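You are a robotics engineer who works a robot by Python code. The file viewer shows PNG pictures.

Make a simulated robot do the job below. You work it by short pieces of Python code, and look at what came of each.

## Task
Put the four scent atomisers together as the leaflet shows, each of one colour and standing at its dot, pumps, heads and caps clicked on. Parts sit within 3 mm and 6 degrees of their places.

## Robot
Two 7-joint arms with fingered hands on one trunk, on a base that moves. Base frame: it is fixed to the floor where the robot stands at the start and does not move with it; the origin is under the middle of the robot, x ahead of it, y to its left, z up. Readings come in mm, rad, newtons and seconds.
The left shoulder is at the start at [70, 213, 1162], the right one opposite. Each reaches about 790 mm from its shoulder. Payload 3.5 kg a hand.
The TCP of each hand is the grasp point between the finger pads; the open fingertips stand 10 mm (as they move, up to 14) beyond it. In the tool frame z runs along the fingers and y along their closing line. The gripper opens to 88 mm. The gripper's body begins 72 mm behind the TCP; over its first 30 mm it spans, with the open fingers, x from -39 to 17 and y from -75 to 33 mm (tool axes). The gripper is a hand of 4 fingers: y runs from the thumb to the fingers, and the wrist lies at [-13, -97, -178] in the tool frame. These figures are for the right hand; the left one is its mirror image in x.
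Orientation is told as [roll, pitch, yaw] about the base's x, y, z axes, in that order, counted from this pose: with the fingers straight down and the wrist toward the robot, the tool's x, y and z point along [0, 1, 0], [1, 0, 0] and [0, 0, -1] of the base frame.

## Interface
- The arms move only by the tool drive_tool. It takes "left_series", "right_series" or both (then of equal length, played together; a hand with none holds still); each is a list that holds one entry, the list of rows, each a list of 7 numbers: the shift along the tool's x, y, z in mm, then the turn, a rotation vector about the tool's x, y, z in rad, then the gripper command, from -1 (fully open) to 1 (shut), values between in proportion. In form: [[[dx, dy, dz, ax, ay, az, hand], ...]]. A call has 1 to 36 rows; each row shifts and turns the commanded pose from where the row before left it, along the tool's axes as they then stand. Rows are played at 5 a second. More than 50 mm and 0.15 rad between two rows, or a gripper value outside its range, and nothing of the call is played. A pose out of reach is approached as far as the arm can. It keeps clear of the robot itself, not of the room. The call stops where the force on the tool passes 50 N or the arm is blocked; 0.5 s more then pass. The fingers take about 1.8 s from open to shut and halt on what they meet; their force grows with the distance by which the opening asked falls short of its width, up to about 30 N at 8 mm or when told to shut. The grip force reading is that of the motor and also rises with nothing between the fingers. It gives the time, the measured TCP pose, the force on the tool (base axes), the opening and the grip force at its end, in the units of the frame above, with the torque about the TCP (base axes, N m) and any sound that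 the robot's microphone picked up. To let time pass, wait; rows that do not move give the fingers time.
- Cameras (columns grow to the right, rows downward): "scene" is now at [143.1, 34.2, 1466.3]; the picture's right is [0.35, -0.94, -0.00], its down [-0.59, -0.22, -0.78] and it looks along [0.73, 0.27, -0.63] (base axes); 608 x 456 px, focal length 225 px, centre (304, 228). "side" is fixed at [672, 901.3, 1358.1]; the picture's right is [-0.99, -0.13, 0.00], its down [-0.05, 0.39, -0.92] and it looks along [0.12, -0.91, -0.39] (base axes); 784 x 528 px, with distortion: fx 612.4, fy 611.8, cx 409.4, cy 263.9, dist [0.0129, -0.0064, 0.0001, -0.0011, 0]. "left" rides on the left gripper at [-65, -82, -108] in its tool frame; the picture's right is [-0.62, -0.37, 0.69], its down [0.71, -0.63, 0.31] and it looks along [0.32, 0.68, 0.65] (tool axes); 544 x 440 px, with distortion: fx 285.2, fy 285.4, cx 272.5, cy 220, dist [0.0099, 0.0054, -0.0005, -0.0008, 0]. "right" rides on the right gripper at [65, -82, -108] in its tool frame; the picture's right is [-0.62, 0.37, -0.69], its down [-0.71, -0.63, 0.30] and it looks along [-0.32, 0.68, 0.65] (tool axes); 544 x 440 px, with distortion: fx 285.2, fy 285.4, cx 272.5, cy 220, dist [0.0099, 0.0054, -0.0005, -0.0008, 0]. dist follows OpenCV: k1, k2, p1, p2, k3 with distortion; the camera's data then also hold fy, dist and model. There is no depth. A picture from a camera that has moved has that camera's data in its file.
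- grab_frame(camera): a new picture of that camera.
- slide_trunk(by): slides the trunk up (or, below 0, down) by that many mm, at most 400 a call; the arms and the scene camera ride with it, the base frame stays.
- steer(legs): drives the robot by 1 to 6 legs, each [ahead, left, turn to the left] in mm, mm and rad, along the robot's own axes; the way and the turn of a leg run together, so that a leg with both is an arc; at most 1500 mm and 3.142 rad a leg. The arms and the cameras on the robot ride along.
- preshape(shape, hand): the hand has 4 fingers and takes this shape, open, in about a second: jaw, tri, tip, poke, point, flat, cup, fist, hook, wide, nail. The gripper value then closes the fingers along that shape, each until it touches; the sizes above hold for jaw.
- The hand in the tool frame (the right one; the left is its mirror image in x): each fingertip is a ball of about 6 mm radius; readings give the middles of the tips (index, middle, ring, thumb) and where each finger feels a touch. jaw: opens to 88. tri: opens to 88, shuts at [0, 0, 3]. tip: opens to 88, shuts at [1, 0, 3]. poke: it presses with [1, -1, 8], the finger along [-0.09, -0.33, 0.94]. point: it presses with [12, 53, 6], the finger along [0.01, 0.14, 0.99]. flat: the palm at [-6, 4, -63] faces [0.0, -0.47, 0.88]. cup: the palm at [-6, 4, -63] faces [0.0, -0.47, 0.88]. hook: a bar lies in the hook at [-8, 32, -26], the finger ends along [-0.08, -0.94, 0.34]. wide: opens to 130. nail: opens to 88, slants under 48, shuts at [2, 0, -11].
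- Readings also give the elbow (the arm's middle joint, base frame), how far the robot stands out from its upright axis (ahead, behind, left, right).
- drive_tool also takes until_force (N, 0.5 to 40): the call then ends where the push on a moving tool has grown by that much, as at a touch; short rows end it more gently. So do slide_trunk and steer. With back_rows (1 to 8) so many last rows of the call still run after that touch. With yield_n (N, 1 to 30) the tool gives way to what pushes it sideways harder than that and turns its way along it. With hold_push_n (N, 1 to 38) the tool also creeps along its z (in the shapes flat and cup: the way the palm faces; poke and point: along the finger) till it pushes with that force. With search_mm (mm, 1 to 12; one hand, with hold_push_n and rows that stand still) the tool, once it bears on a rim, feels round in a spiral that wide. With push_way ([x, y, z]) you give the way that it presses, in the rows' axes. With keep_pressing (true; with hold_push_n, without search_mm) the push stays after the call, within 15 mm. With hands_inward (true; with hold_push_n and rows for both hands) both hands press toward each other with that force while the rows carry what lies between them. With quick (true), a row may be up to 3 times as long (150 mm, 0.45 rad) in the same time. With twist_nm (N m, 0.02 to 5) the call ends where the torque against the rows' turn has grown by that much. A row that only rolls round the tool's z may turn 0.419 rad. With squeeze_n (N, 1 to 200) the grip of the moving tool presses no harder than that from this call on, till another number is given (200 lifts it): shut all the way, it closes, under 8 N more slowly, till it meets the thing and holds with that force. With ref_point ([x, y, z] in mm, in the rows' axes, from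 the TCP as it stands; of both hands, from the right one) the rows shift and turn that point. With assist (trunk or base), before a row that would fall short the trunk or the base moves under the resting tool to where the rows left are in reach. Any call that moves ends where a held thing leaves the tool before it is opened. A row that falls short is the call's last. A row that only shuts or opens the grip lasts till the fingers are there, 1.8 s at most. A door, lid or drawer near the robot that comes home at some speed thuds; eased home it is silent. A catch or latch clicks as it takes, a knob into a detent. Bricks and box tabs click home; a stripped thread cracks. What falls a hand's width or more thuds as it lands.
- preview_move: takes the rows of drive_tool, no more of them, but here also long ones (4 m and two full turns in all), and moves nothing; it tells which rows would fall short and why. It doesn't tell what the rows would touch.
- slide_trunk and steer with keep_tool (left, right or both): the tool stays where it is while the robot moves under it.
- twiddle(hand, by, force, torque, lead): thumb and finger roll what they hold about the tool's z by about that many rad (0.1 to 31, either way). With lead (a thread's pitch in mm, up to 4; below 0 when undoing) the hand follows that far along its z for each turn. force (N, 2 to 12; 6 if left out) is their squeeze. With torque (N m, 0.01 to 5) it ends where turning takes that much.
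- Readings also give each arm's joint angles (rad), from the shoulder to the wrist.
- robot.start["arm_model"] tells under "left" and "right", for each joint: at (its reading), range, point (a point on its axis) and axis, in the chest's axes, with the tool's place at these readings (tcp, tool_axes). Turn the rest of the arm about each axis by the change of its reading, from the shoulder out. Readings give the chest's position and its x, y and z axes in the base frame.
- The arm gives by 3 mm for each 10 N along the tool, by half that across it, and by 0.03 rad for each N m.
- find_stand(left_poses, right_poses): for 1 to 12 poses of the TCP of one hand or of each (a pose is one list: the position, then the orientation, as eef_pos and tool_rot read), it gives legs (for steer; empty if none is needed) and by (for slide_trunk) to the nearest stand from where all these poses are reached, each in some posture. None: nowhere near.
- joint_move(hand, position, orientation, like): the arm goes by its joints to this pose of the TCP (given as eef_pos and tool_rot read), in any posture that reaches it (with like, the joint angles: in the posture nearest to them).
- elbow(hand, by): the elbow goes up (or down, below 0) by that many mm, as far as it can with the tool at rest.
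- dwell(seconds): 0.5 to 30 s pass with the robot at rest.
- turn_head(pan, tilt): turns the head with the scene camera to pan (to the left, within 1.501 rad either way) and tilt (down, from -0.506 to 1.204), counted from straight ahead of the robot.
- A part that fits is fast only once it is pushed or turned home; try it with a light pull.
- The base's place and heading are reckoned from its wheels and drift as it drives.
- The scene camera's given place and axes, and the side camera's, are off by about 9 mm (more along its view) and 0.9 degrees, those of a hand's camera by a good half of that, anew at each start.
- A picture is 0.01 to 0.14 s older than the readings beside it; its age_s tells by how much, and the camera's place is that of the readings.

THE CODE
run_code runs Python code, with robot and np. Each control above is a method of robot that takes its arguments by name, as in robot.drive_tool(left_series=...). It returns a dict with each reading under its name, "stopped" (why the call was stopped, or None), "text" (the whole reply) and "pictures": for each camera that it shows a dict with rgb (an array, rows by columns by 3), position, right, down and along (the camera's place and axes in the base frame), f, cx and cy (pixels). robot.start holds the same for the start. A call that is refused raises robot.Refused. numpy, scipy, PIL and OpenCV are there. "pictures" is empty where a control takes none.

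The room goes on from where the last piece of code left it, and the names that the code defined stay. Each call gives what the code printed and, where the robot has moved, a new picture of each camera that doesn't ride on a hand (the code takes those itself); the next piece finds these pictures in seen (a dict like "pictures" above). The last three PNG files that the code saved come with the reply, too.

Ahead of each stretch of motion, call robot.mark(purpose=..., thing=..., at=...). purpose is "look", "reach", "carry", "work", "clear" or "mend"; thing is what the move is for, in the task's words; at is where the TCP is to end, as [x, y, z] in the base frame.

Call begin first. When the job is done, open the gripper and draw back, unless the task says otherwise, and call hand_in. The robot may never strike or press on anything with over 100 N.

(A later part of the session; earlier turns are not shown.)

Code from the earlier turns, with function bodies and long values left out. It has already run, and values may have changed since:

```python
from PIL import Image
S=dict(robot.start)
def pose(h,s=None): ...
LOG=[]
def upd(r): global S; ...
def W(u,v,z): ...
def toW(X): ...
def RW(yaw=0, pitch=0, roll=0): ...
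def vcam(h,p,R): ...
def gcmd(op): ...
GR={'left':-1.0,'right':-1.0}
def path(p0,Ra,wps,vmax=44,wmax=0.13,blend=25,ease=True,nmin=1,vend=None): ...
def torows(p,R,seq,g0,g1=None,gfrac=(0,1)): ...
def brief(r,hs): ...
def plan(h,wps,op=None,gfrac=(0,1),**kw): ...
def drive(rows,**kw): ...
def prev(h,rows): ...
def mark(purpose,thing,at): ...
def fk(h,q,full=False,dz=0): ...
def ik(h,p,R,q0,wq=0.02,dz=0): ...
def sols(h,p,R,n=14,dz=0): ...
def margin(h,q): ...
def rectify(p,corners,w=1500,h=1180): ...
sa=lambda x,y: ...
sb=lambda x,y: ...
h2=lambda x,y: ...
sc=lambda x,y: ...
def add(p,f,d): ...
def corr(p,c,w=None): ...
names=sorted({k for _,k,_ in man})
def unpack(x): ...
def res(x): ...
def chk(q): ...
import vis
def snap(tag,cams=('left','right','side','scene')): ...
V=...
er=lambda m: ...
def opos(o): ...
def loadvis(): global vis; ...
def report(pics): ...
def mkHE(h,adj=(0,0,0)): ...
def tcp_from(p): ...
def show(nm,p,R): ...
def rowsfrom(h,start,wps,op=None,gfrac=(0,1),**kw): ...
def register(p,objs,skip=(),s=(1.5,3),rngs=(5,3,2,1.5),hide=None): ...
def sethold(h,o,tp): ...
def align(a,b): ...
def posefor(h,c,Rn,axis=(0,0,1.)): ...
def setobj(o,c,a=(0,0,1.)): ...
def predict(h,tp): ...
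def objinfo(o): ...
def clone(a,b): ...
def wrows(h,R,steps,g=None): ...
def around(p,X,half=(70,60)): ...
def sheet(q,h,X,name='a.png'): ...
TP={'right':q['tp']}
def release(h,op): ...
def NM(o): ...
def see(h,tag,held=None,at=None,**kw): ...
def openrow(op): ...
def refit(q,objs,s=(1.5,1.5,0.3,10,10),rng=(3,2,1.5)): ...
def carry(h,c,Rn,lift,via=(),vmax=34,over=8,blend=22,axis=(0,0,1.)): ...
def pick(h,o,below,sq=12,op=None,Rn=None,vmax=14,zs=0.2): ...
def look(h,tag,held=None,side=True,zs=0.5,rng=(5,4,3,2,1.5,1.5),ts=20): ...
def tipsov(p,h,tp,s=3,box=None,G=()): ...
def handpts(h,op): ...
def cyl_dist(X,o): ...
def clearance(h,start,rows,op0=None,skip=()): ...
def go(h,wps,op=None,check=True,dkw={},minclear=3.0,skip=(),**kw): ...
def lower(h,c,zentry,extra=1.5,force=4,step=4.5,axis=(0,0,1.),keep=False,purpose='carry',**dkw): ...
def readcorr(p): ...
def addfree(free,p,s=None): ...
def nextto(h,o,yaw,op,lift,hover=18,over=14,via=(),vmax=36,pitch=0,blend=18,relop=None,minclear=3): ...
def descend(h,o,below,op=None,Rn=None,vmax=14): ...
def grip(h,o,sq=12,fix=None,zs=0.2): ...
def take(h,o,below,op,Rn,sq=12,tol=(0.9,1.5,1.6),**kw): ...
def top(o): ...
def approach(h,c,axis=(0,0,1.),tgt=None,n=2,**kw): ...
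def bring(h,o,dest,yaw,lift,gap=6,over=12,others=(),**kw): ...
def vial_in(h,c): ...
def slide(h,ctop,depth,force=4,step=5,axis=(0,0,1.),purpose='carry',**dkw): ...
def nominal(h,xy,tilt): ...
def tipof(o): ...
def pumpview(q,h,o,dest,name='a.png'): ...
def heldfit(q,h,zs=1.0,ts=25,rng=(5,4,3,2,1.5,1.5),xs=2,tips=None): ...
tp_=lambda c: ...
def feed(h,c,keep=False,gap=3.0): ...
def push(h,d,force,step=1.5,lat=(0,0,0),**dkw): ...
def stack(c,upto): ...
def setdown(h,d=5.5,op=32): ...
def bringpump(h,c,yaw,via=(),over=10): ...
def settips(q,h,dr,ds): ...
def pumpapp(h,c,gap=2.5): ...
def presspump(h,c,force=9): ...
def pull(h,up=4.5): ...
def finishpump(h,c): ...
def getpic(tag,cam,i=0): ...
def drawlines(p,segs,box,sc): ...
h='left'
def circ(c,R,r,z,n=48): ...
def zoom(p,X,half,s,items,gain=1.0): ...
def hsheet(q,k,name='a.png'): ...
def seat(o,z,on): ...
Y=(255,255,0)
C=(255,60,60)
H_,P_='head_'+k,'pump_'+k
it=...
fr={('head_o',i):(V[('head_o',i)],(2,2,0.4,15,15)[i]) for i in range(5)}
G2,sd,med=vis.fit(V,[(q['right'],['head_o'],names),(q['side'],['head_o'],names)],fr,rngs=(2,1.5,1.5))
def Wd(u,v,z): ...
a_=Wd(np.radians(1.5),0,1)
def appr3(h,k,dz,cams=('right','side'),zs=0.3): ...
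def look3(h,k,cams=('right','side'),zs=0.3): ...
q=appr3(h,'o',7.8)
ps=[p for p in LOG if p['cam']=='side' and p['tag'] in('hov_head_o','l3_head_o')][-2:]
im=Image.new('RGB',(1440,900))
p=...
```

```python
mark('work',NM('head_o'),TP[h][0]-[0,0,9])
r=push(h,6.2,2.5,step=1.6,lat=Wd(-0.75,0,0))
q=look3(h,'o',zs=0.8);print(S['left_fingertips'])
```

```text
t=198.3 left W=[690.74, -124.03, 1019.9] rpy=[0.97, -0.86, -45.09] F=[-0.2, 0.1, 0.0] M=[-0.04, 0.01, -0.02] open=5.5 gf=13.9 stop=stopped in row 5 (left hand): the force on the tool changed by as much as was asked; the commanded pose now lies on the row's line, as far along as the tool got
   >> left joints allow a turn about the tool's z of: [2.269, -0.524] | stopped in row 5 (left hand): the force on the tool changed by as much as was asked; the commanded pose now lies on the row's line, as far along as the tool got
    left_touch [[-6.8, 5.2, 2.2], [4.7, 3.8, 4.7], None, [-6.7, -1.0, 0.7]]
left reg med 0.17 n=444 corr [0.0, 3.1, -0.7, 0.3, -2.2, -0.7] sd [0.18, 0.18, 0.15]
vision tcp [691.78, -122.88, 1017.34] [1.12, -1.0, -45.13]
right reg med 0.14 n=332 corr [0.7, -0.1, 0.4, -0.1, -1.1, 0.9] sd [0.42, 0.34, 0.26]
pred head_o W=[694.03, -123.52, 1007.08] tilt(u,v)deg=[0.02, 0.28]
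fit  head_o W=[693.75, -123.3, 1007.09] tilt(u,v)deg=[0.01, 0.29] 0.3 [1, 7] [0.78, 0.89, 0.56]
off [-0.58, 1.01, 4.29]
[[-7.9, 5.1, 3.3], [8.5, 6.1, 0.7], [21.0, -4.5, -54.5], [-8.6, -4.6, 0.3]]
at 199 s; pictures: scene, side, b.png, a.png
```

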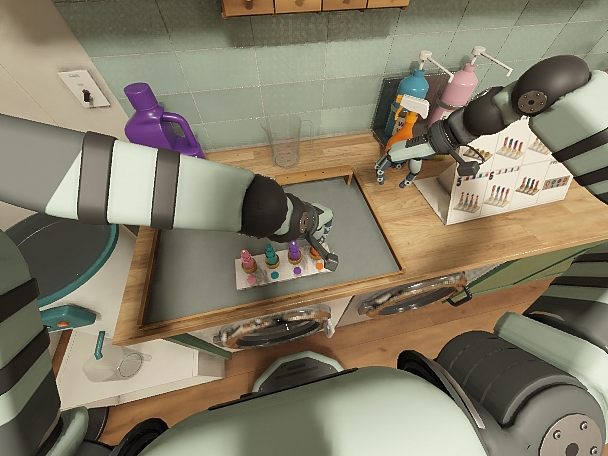

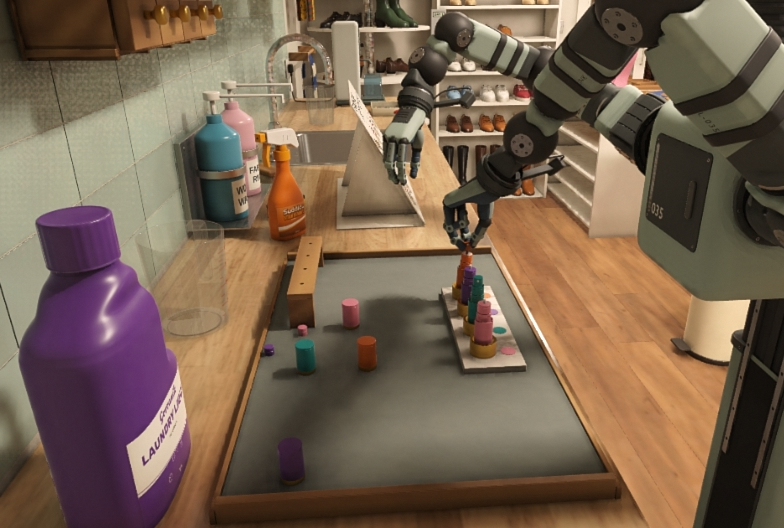

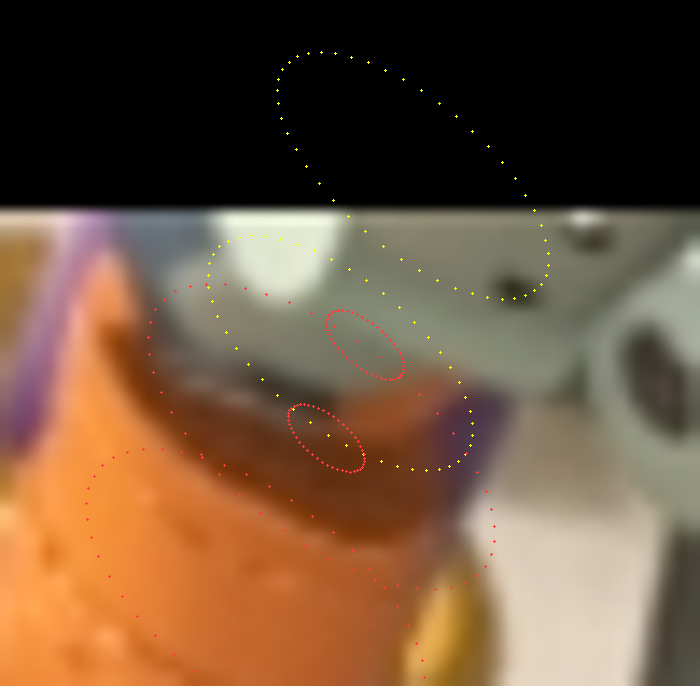

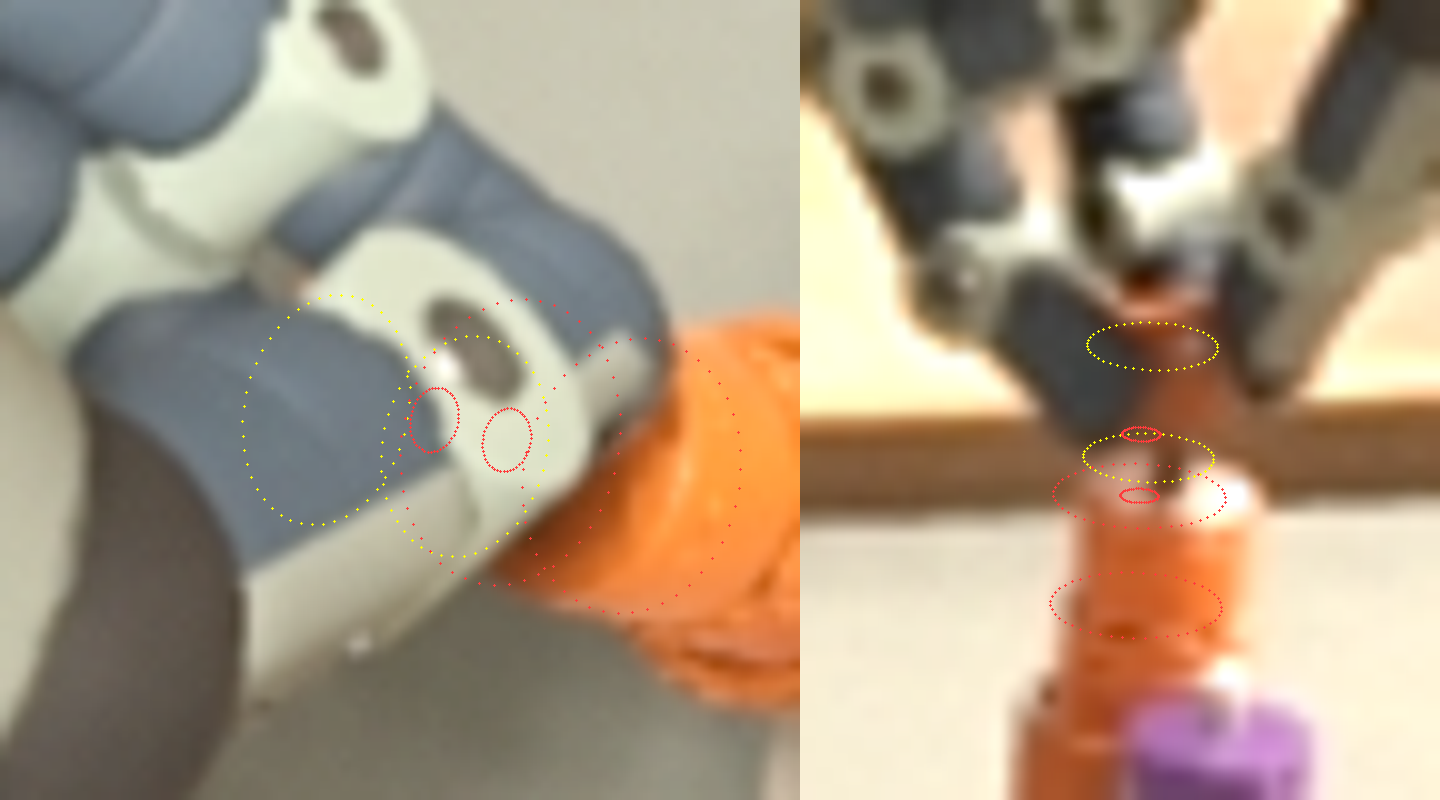

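```python
qs=snap('mis_o',('left','side','right','scene'))
ps=[p for p in LOG if p['cam']=='side' and p['tag'] in('l3_head_o','mis_o')]
im=Image.new('RGB',(1500,1000))
A_=np.asarray(ps[0]['rgb'],float);B_=np.mean([np.asarray(p['rgb'],float) for p in ps[1:]]+[np.asarray(robot.grab_frame(camera='side')['pictures']['side']['rgb'],float) for i in range(6)],0)
for i,a in enumerate((A_,B_)):
    a=(np.clip(a/255*1.3,0,1)**0.7*255).astype(np.uint8)
    c=Image.fromarray(a).crop((450,228,480,268)).resize((750,1000),Image.LANCZOS);im.paste(c,(750*i,0))
im.save('a.png')
Image.fromarray(np.asarray(qs['left']['rgb'])).crop((200,170,440,370)).resize((1200,1000),Image.BICUBIC).save('b.png')
Image.fromarray(np.asarray(qs['right']['rgb'])).crop((50,0,200,100)).resize((1350,900),Image.BICUBIC).save('c.png')
```

```text
at 199 s; pictures: a.png, b.png, c.png
```

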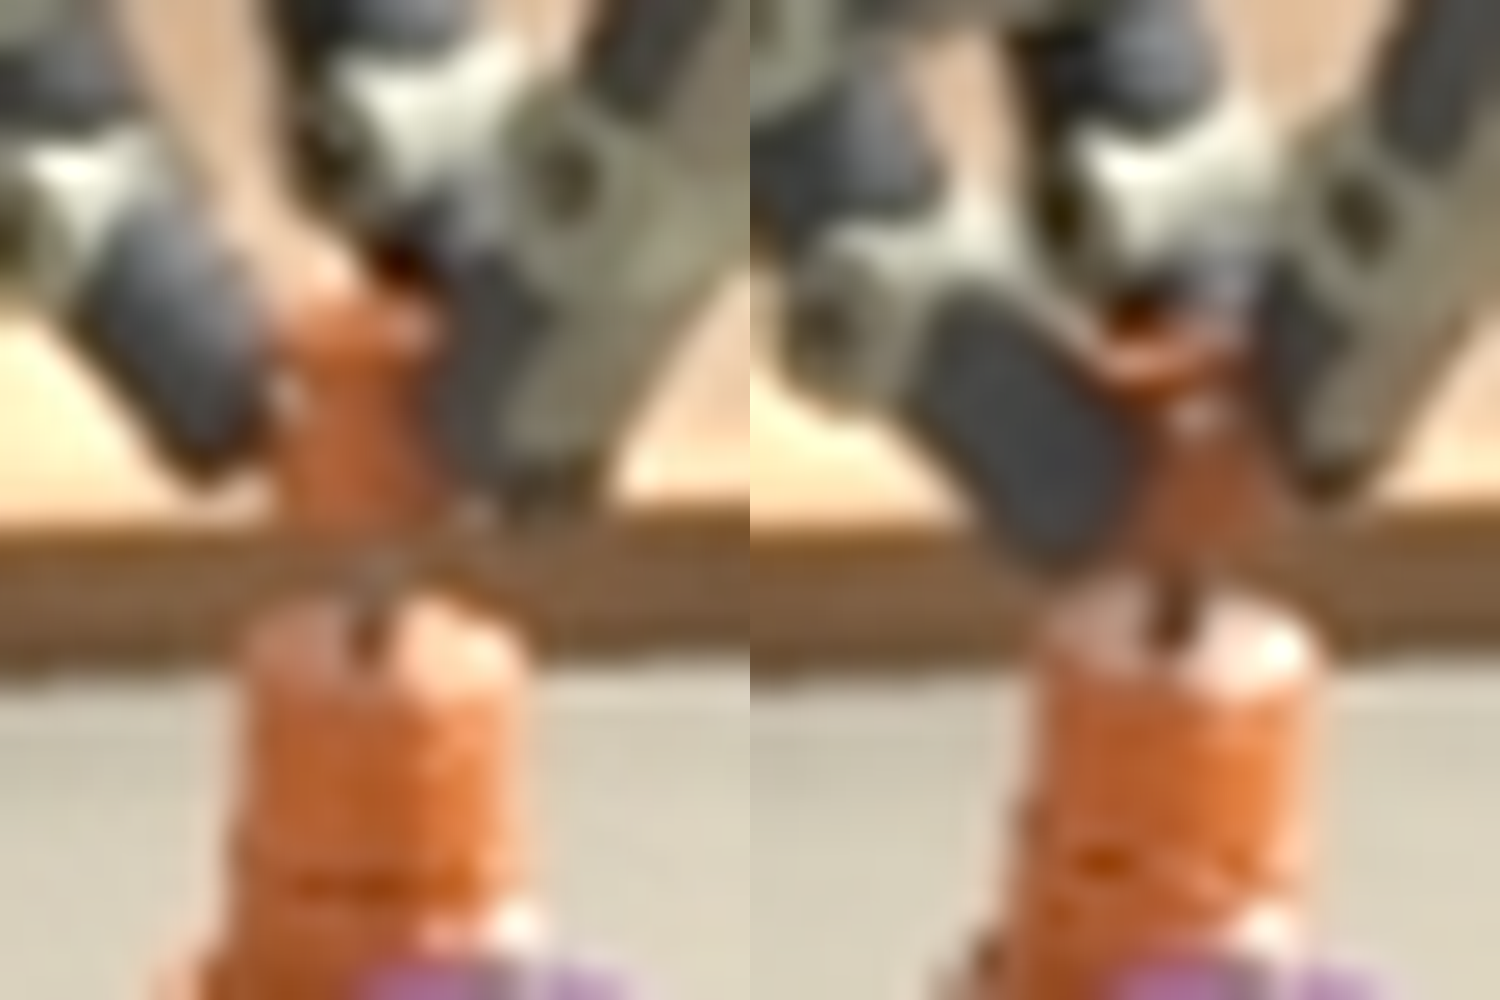

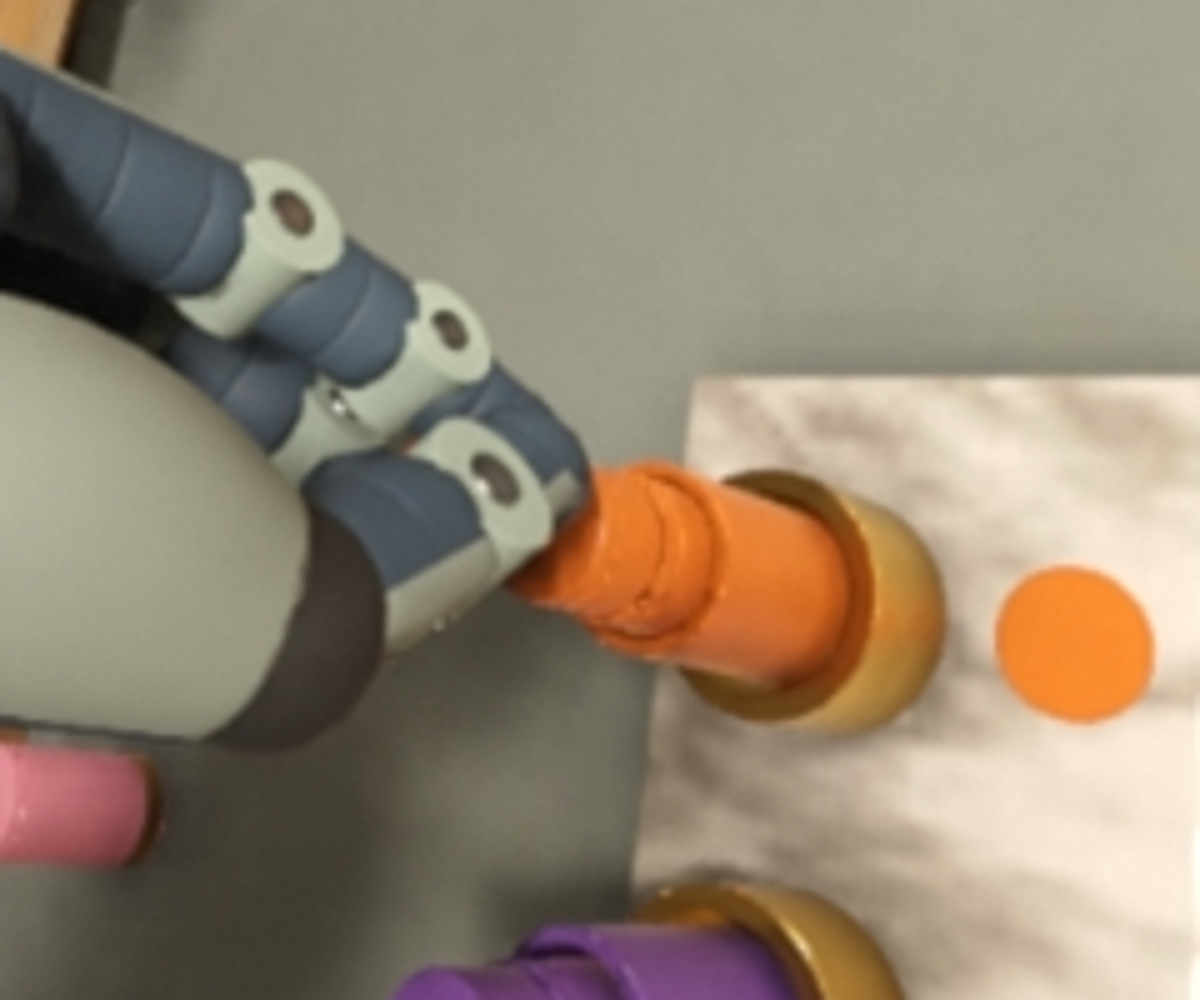

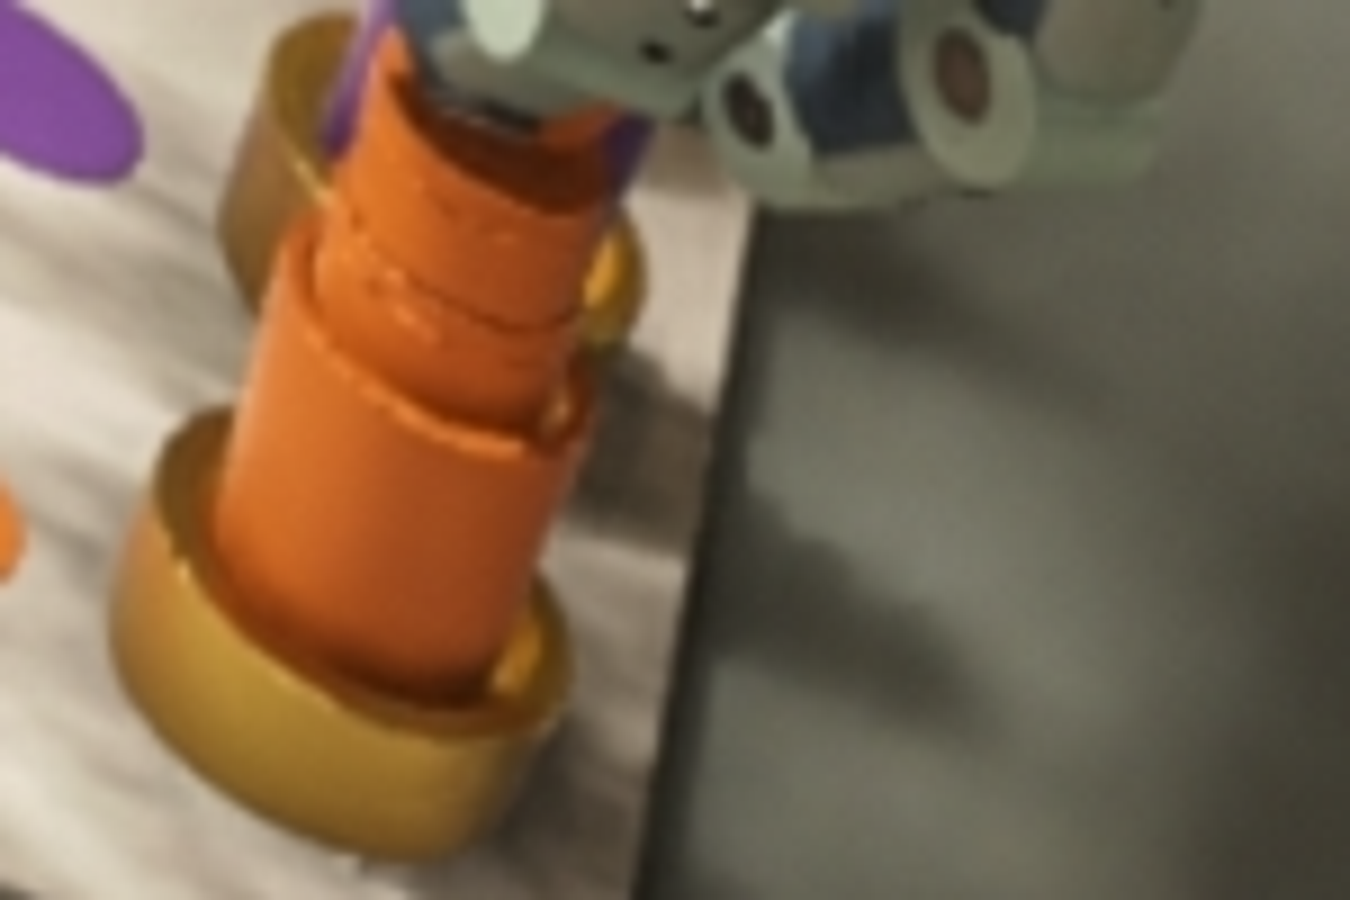

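```python
skip=['head_o','pump_o','vial_o','sleeve_o']
for c in('left','right'): register(qs[c],names,skip)
TP[h]=tcp_from(qs['left']);show('tcp',*TP[h])
a_=Wd(-0.04,0.01,1);a_/=np.linalg.norm(a_)
setobj('pump_o',W(691.9,-123.5,991.9),a_);setobj('vial_o',W(694.3,-124.2,935.1),a_);setobj('sleeve_o',W(695.2,-124.3,931.4),a_)
setobj('head_o',W(691.3,-123.5,1009))
fr={(o_,i):(V[(o_,i)],(2,2,0.5,25,25)[i]) for o_ in skip[1:] for i in range(5)}
def tie(V):
    c,R=vis.opose('vial_o',V);c2,R2=vis.opose('pump_o',V)
    return np.r_[(c+R[:,2]*56.8-c2)/0.1,(R[:2,2]-R2[:2,2])/0.002]
G2,sd,med=vis.fit(V,[(qs[c],skip[1:],names) for c in('left','right','side')],fr,rngs=(4,3,2,1.5),extra=tie)
for o_ in skip[1:]: print(objinfo(o_),[round(float(sd[(o_,i)]),2) for i in range(5)])
c,R=vis.opose('pump_o',V);print('stem tip',np.round(toW(c+R[:,2]*17.6),2))
for f in S['left_touch']:
    if f: print('touch',np.round(toW(TP[h][0]+TP[h][1]@np.array(f)),1))
for f in S['left_fingertips']: print('tip',np.round(toW(TP[h][0]+TP[h][1]@np.array(f)),1))
zoom(qs['right'],top('pump_o')+[0,0,0],(30,25),14,it,1.4).save('b.png');hsheet(qs,'o')
```

```text
left reg med 0.15 n=383 corr [-0.0, 2.9, -0.7, 0.1, -1.9, -0.5] sd [0.19, 0.18, 0.15]
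right reg med 0.13 n=286 corr [0.7, -0.1, 0.3, -0.2, -1.0, 0.9] sd [0.45, 0.35, 0.26]
tcp [691.87, -123.0, 1017.63] [1.12, -0.98, -45.12]
pump_o W=[692.09, -124.23, 991.83] tilt(u,v)deg=[-2.98, 0.35] [0.12, 0.12, 0.33, 10.62, 11.12]
vial_o W=[695.07, -124.58, 935.11] tilt(u,v)deg=[-2.98, 0.35] [0.63, 0.6, 0.33, 10.58, 11.09]
sleeve_o W=[695.95, -124.54, 931.39] tilt(u,v)deg=[-2.76, 0.03] [0.23, 0.23, 0.23, 5.99, 6.49]
stem tip [ 691.2 -124.1 1009.4]
touch [ 690.8 -131.5 1015.4]
touch [ 698.  -122.4 1013.1]
touch [ 686.4 -127.  1016.8]
tip [ 690.  -132.2 1014.3]
tip [ 702.2 -121.3 1017.2]
tip [ 702.2 -105.1 1072.4]
tip [ 682.5 -125.8 1017.1]
at 199 s; pictures: b.png, a.png
```

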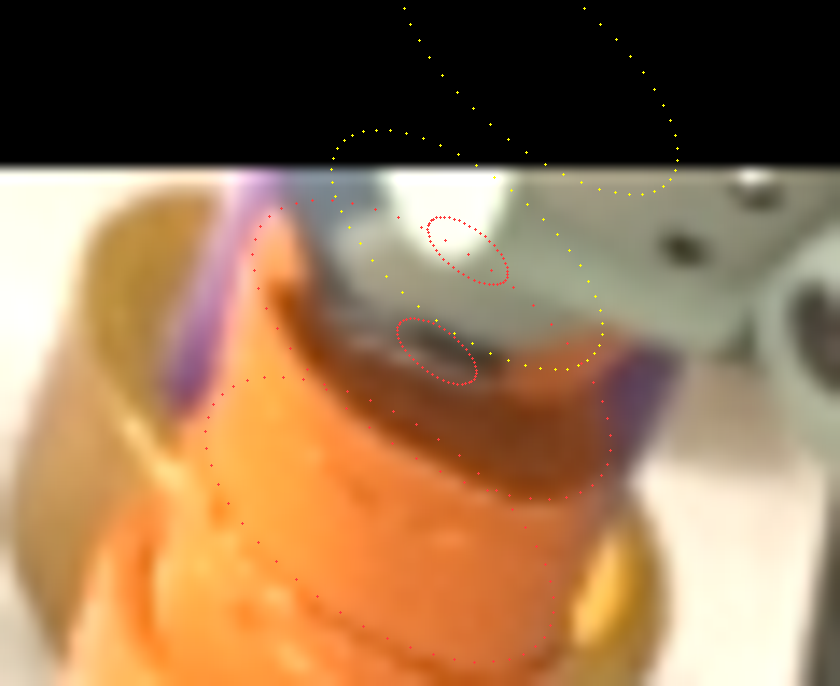

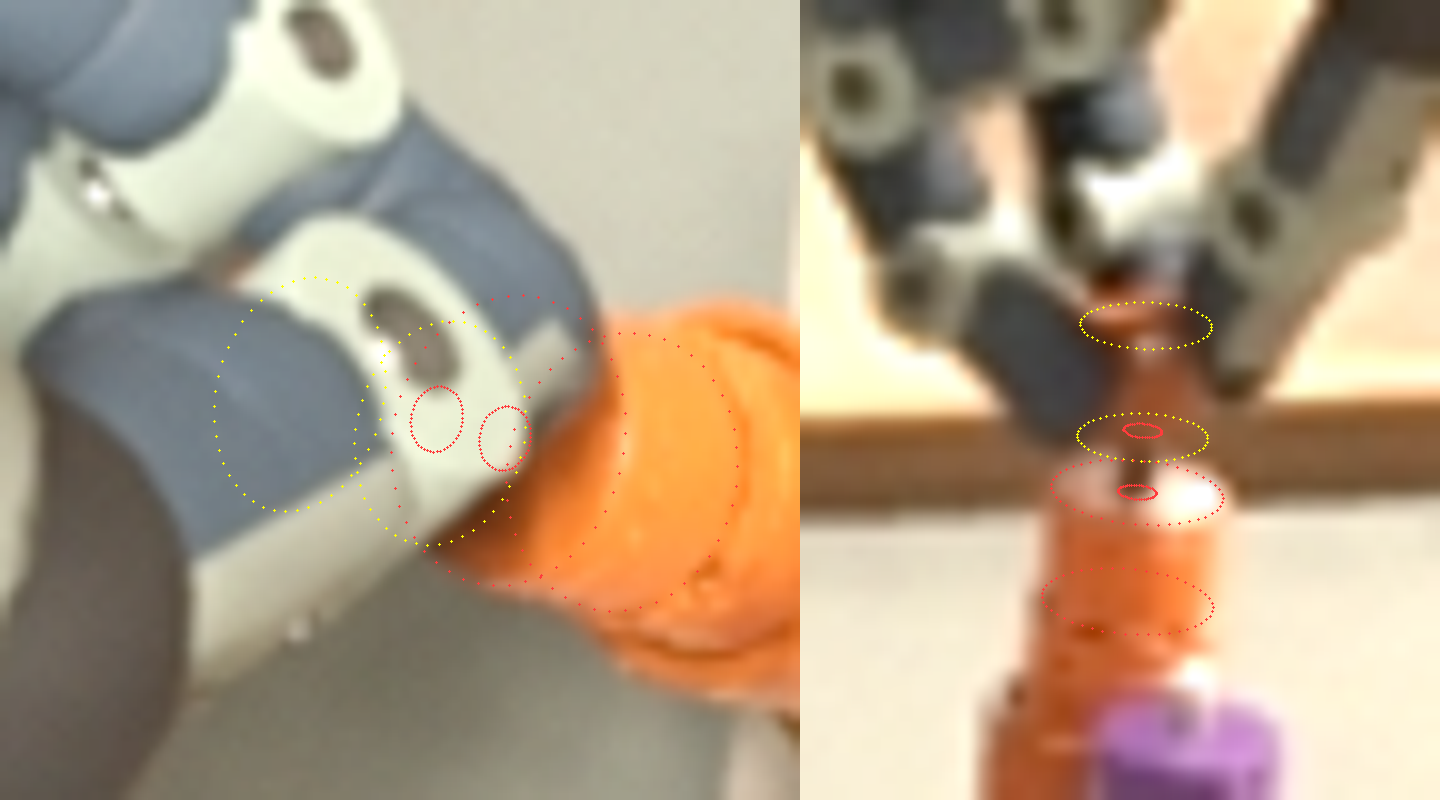

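```python
for cam,box,s in(('left',(240,210,340,310),7),('side',(450,228,480,268),23),('right',(80,0,150,50),10)):
    ps=[p for p in LOG if p['cam']==cam and p['tag'] in('l3_head_o','mis_o')][-2:]
    print(cam,[(p['id'],p.get('age_s')) for p in ps])
    ims=[Image.fromarray((np.clip(np.asarray(p['rgb'],float)/255*1.3,0,1)**0.7*255).astype(np.uint8)).crop(box).resize(((box[2]-box[0])*s,(box[3]-box[1])*s),Image.BICUBIC) for p in ps]
    im=Image.new('RGB',(ims[0].width*2,ims[0].height));im.paste(ims[0],(0,0));im.paste(ims[1],(ims[0].width,0));im.save({'left':'a.png','side':'b.png','right':'c.png'}[cam])
r=robot.grab_frame(camera='left');print([k for k in r if k!='pictures'])
```

```text
left [('pic205', 0.111), ('pic208', 0.103)]
side [('pic206', 0.125), ('pic209', 0.125)]
right [('pic207', 0.133), ('pic210', 0.133)]
['stopped', 'text', 'taken']
at 199 s; pictures: a.png, b.png, c.png
```

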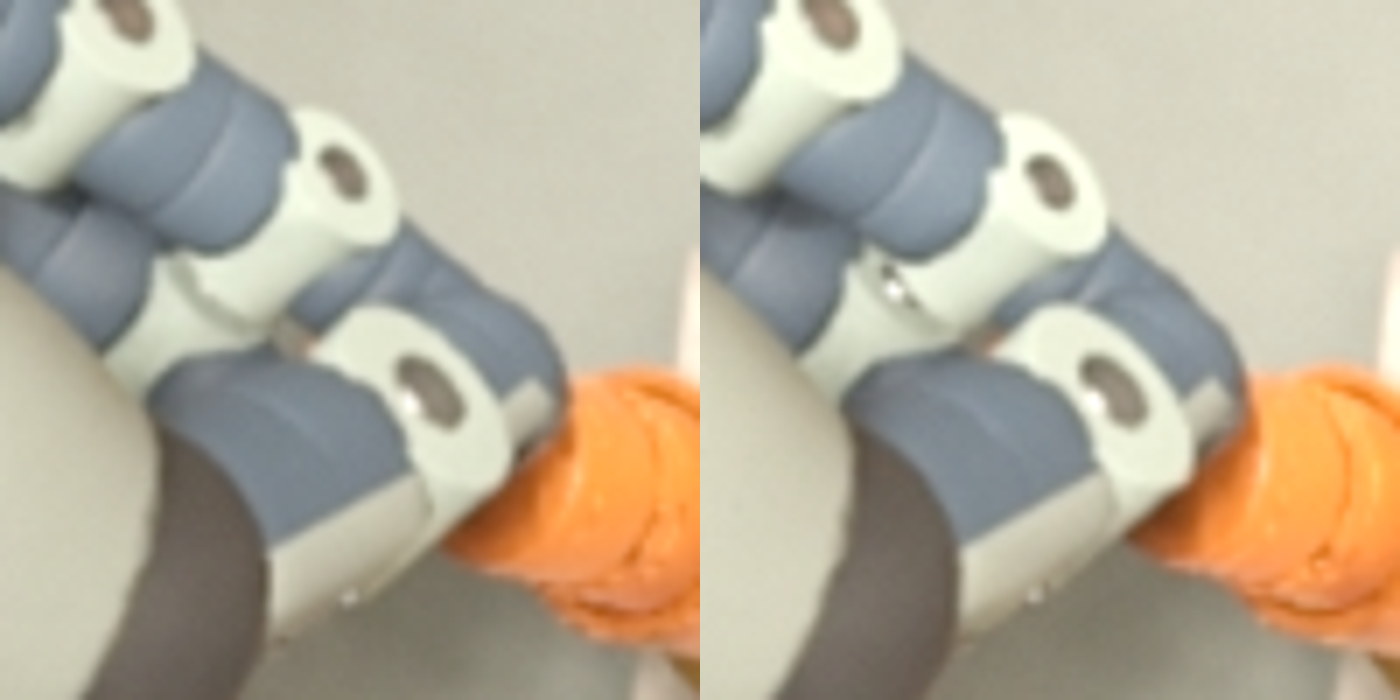

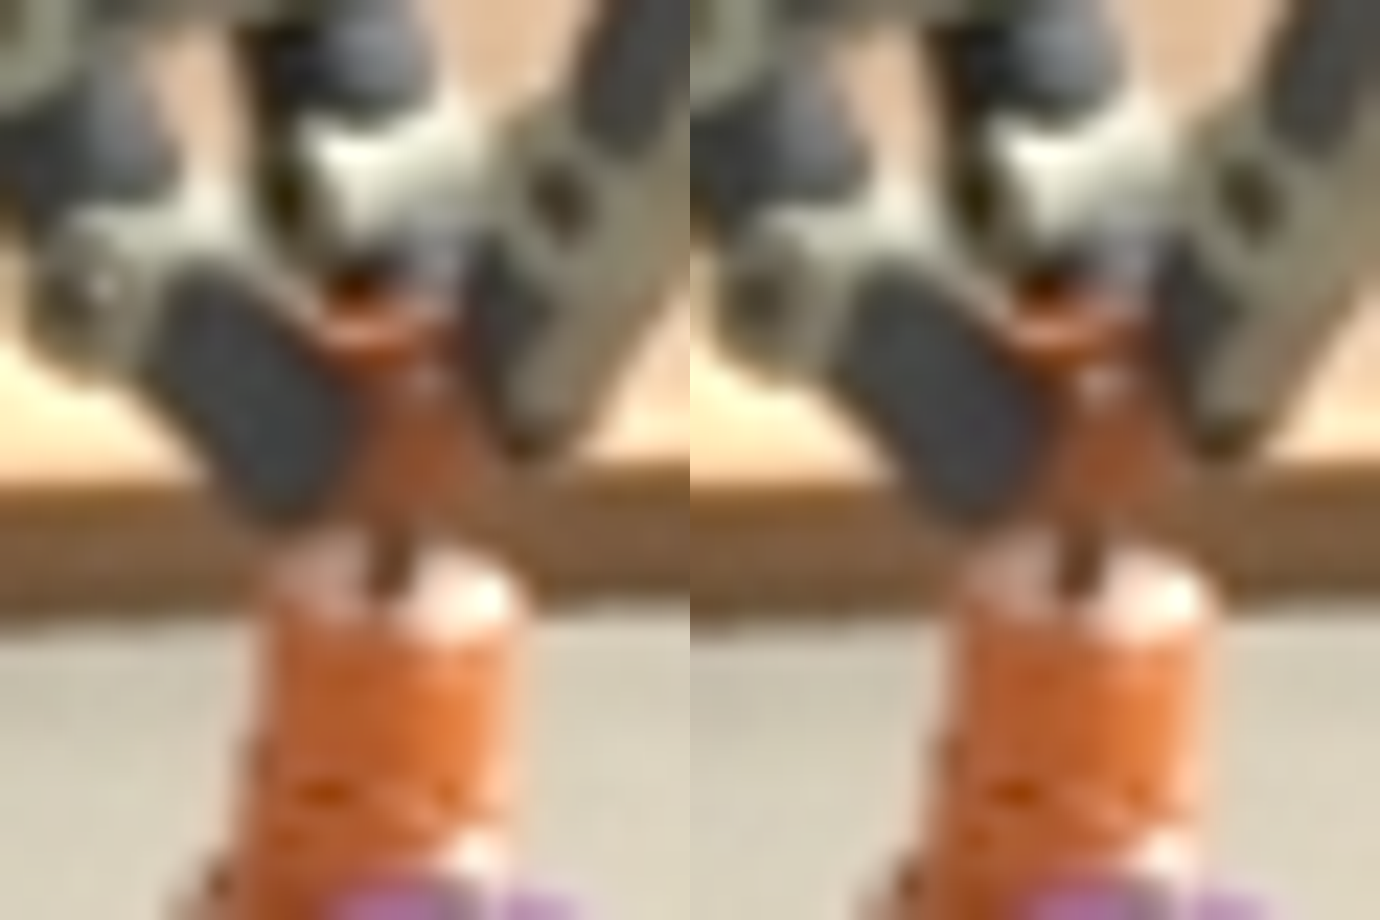

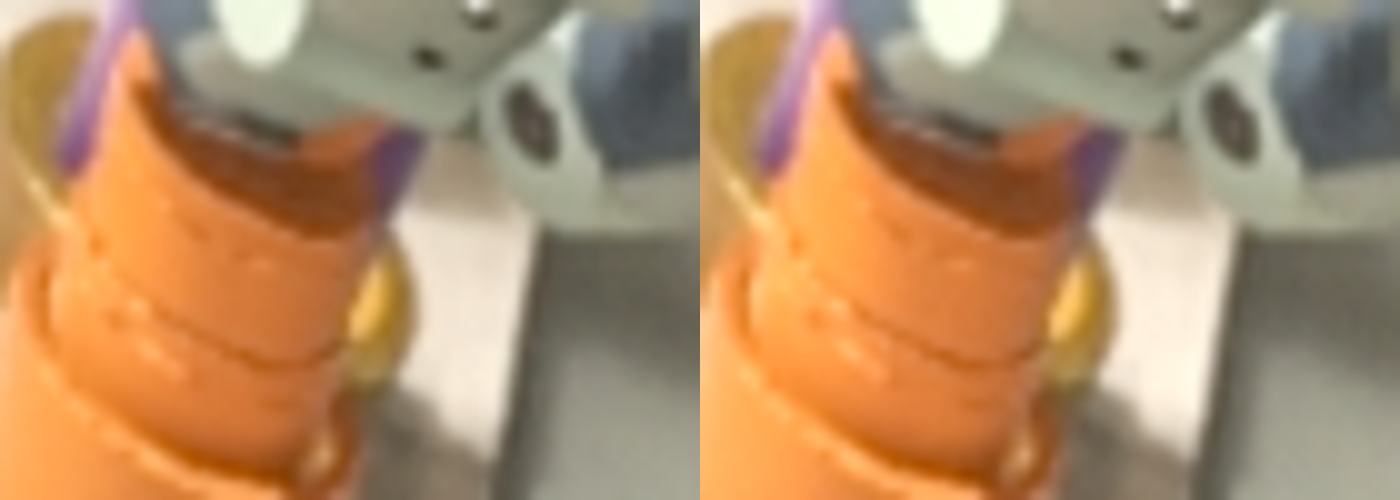

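```python
mark('mend',NM('head_o'),TP[h][0]+Wd(2.5,0,0))
r=drive({h:wrows(h,TP[h][1],[Wd(1.25,0,0),Wd(1.25,0,0)])},squeeze_n=6)
def mislook(tag='mis_o'):
    global qs
    qs=snap(tag,('left','side','right'))
    for c in('left','right'): register(qs[c],names,skip)
    TP[h]=tcp_from(qs['left']);show('tcp',*TP[h])
    fr={(o_,i):(V[(o_,i)],(2,2,0.5,35,35)[i]) for o_ in skip[1:] for i in range(5)}
    G2,sd,med=vis.fit(V,[(qs[c],skip[1:],[n for n in names if n!='head_o']) for c in('left','right','side')],fr,rngs=(5,4,3,2,1.5),extra=tie)
    for o_ in skip[1:]: print(objinfo(o_))
    c,R=vis.opose('pump_o',V);print('stem tip',np.round(toW(c+R[:,2]*17.6),2))
    for f in S['left_touch']:
        if f: print('touch',np.round(toW(TP[h][0]+TP[h][1]@np.array(f)),1))
    print(S['left_fingertips'])
    ims=[]
    for cam,box,s in(('left',(240,210,340,310),8),('side',(450,228,480,268),20)):
        ims.append(Image.fromarray((np.clip(np.asarray(qs[cam]['rgb'],float)/255*1.3,0,1)**0.7*255).astype(np.uint8)).crop(box).resize(((box[2]-box[0])*s,(box[3]-box[1])*s),Image.BICUBIC))
    im=Image.new('RGB',(1400,800));im.paste(ims[0],(0,0));im.paste(ims[1],(800,0));im.save('a.png')
    Image.fromarray((np.clip(np.asarray(qs['right']['rgb'],float)/255*1.3,0,1)**0.7*255).astype(np.uint8)).crop((80,0,150,50)).resize((980,700),Image.BICUBIC).save('b.png')
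mislook()
```

```text
t=200.2 left W=[693.75, -123.89, 1019.5] rpy=[0.97, -0.86, -45.09] F=[0.4, -0.6, 0.4] M=[-0.03, 0.02, 0.01] open=4.0 gf=6.9 stop=None
   >> left joints allow a turn about the tool's z of: [2.269, -0.524]
    left_touch [[-6.4, 5.0, 5.3], [4.8, 4.8, 4.6], None, [-5.7, 0.2, 1.4]]
left reg med 0.13 n=384 corr [-0.1, 2.4, -0.3, 1.5, -1.9, 0.3] sd [0.18, 0.18, 0.15]
right reg med 0.13 n=286 corr [0.7, -0.1, 0.4, -0.3, -1.0, 1.0] sd [0.45, 0.35, 0.26]
tcp [694.51, -122.12, 1017.78] [1.08, -0.96, -45.12]
pump_o W=[694.48, -124.35, 991.89] tilt(u,v)deg=[-2.3, 0.28]
vial_o W=[696.76, -124.64, 935.14] tilt(u,v)deg=[-2.3, 0.28]
sleeve_o W=[696.27, -124.54, 931.19] tilt(u,v)deg=[-1.09, 0.0]
stem tip [ 693.8 -124.3 1009.5]
touch [ 693.6 -130.2 1012.4]
touch [ 701.4 -122.1 1013.4]
touch [ 690.7 -126.3 1016.3]
[[-8.5, 5.0, 4.3], [8.3, 6.2, 2.2], [21.0, -4.5, -54.5], [-7.9, -2.0, 0.3]]
at 200 s; pictures: scene, side, a.png, b.png
```

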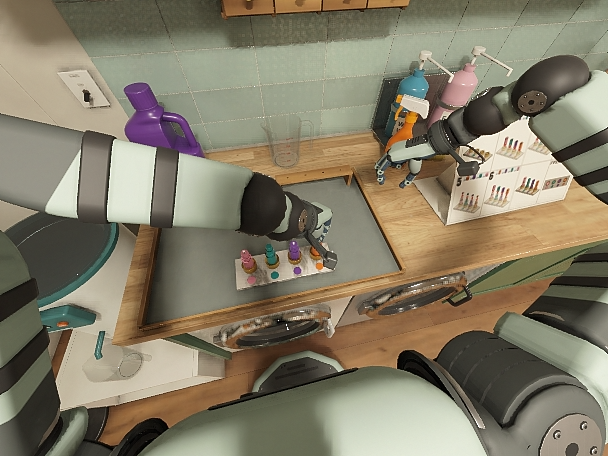

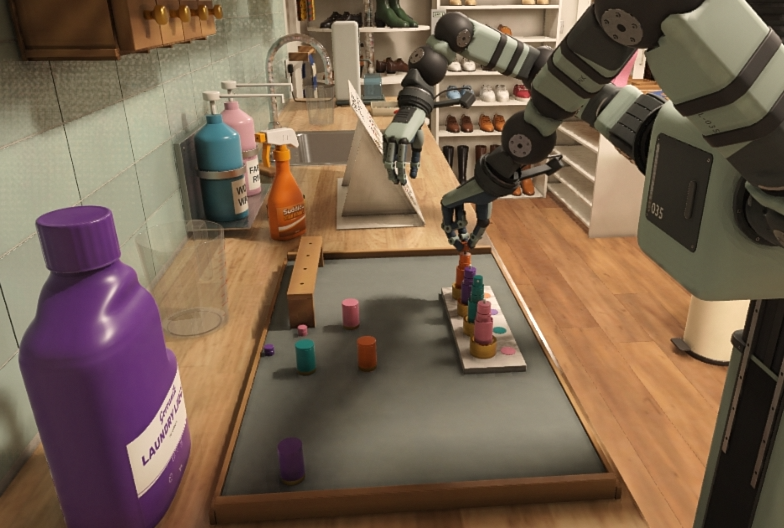

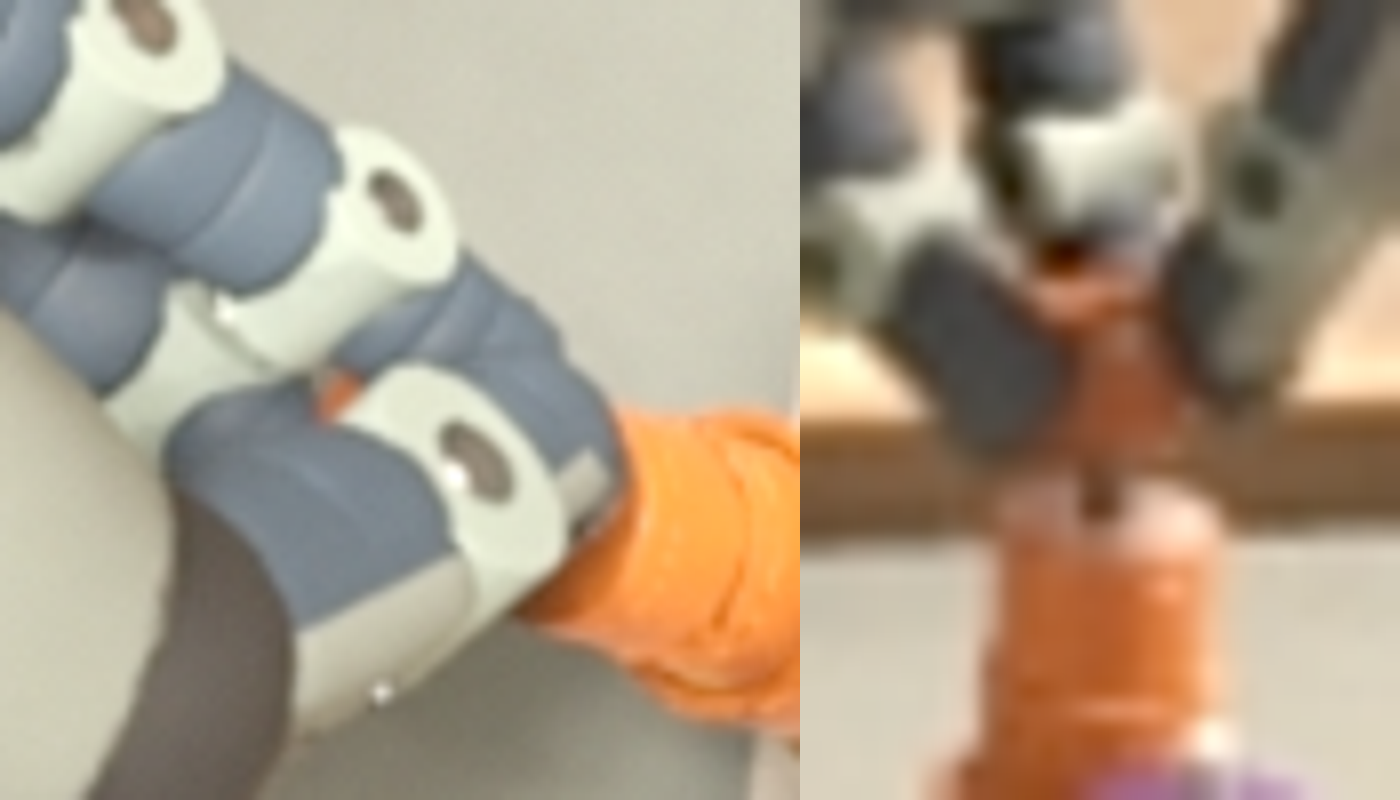

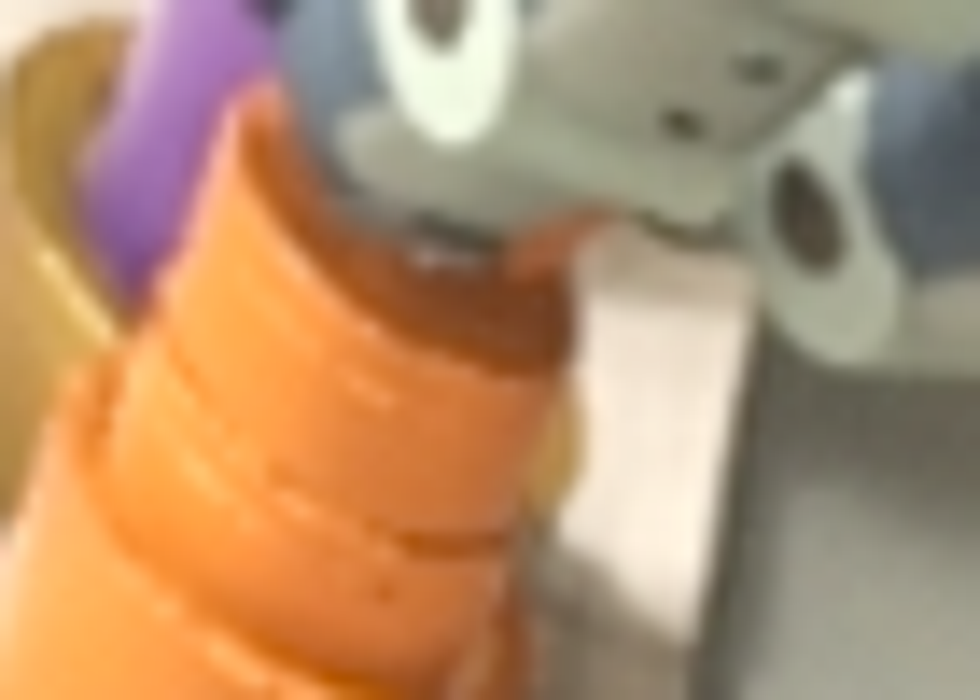

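```python
from scipy.optimize import least_squares
qs2=snap('mis_o2',('left','side','right'))
for c in('left','right'): register(qs2[c],names,skip)
ps=qs2['side'];cps=vis.campose(ps,V)
A_=np.mean([np.asarray(robot.grab_frame(camera='side')['pictures']['side']['rgb'],float) for i in range(8)],0)
ps2=dict(ps);ps2['rgb']=A_.astype(np.uint8)
c,R=vis.opose('pump_o',V);tipW=c+R[:,2]*17.6
print('stem tip px',vis.pj(ps,cps,tipW),'collar top px',vis.pj(ps,cps,top('pump_o')))
np.set_printoptions(linewidth=200)
sub=A_[238:256,458:473]
print('cols',list(range(458,473)))
print('R-G');[print(y,np.round(r_).astype(int)) for y,r_ in zip(range(238,256),sub[...,0]-sub[...,1])]
print('G');[print(y,np.round(r_).astype(int)) for y,r_ in zip(range(238,256),sub[...,1])]
ims=[]
for tu,tv in((0,0),(10,-8),(12,-16)):
    a_=Wd(np.tan(np.radians(tu)),np.tan(np.radians(tv)),1);a_/=np.linalg.norm(a_)
    setobj('head_o',tipW-a_*0.5+Wd(-0.6,0.4,0),a_)
    it2=[('head_o',6.17,0,Y),('head_o',6.17,11.35,Y),('pump_o',1.8,17.6,C),('pump_o',8.16,11.3,C)]
    ims.append((zoom(ps2,tipW+[0,0,4],(12,12),20,it2,1.4),zoom(qs2['right'],tipW,(24,24),10,it2,1.4),zoom(qs2['left'],tipW+[0,0,8],(30,30),8,it2,1.3)))
im=Image.new('RGB',(1440,1440))
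for i,t_ in enumerate(ims):
    for j,m in enumerate(t_): im.paste(m,(480*i,480*j))
im.save('a.png')
```

```text
left reg med 0.12 n=384 corr [-0.1, 2.4, -0.3, 1.5, -1.9, 0.3] sd [0.18, 0.18, 0.15]
right reg med 0.14 n=288 corr [0.7, -0.1, 0.4, -0.3, -0.9, 0.9] sd [0.45, 0.36, 0.26]
stem tip px [[465.2 249.4]] collar top px [[464.9 253.3]]
cols [458, 459, 460, 461, 462, 463, 464, 465, 466, 467, 468, 469, 470, 471, 472]
R-G
238 [ 3  5  6  6  5  3  2  1  2  6 12 12  7  2  1]
239 [ 4  8 10 10  8  6  5  4  5  7  9  8  4  1  1]
240 [ 5 10 15 17 17 17 16 16 14 12  8  4  1  0  0]
241 [ 4  9 18 26 33 37 38 35 29 20 10  3  0  0  1]
242 [ 2  7 17 31 46 54 55 50 40 27 13  4  1  1  3]
243 [ 1  4 11 25 42 53 56 51 42 28 14  4  2  3  5]
244 [ 1  2  5 14 26 38 45 44 38 29 16  7  4  4  6]
245 [ 1  1  2  5 13 25 36 41 40 33 21 10  6  6  8]
246 [ 1  1  1  3  8 20 35 43 45 40 29 16  8  7  9]
247 [ 2  1  1  3 10 23 38 47 50 46 36 23 13  9 11]
248 [ 3  2  2  6 15 28 42 50 52 50 42 30 18 14 15]
249 [ 6  4  6 12 22 33 43 48 51 49 42 32 23 19 20]
250 [11 10 13 19 27 34 39 41 43 42 38 31 25 22 22]
251 [18 18 21 26 31 33 32 31 34 35 34 30 26 24 24]
252 [23 26 30 33 34 32 27 26 29 33 34 32 30 26 24]
253 [25 31 37 39 38 34 30 28 32 37 39 39 35 29 24]
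254 [23 33 42 46 44 42 38 38 41 45 49 50 44 32 22]
255 [20 32 46 53 55 53 51 51 54 59 64 64 53 33 18]
G
238 [151  73  28  36  63  96  75  74  85  92 127 101  61  60  38]
239 [113  88  48  34  36  38  33  45  64  86 104  45  39  68  71]
240 [ 74 100  87  43  13   5  20  48  76  84  48  20  29  56  74]
241 [38 53 84 51 23 20 39 52 67 66 25 22 28 36 52]
242 [30 27 41 60 80 76 79 69 66 43 19 24 29 32 49]
243 [30 29 24 30 60 66 53 38 37 26 18 24 29 42 58]
244 [30 30 28 22 26 26 34 45 53 33 18 22 33 53 64]
245 [31 30 30 27 23 20 34 45 54 36 23 20 37 58 66]
246 [31 31 31 29 26 22 33 38 41 37 25 19 30 48 50]
247 [32 33 32 30 26 25 34 37 39 37 30 27 24 30 30]
248 [34 34 33 31 27 30 36 36 39 38 37 47 34 28 39]
249 [34 34 32 30 30 34 38 38 43 44 45 49 45 44 47]
250 [36 30 27 30 30 32 35 39 47 50 56 48 48 47 47]
251 [43 37 37 40 41 43 30 37 50 49 48 45 45 47 47]
252 [ 46  45  52  58  62  65  31  35  74 104 104  78  52  43  45]
253 [ 42  47  63  63  64  68  26  33  84 130 148 153 108  49  40]
254 [ 53  49  55  56  60  67  55  67 106 136 156 168 139  81  66]
255 [106  86  52  45  53  61  59  70  93 117 136 137 131 135 138]
at 200 s; pictures: a.png
```

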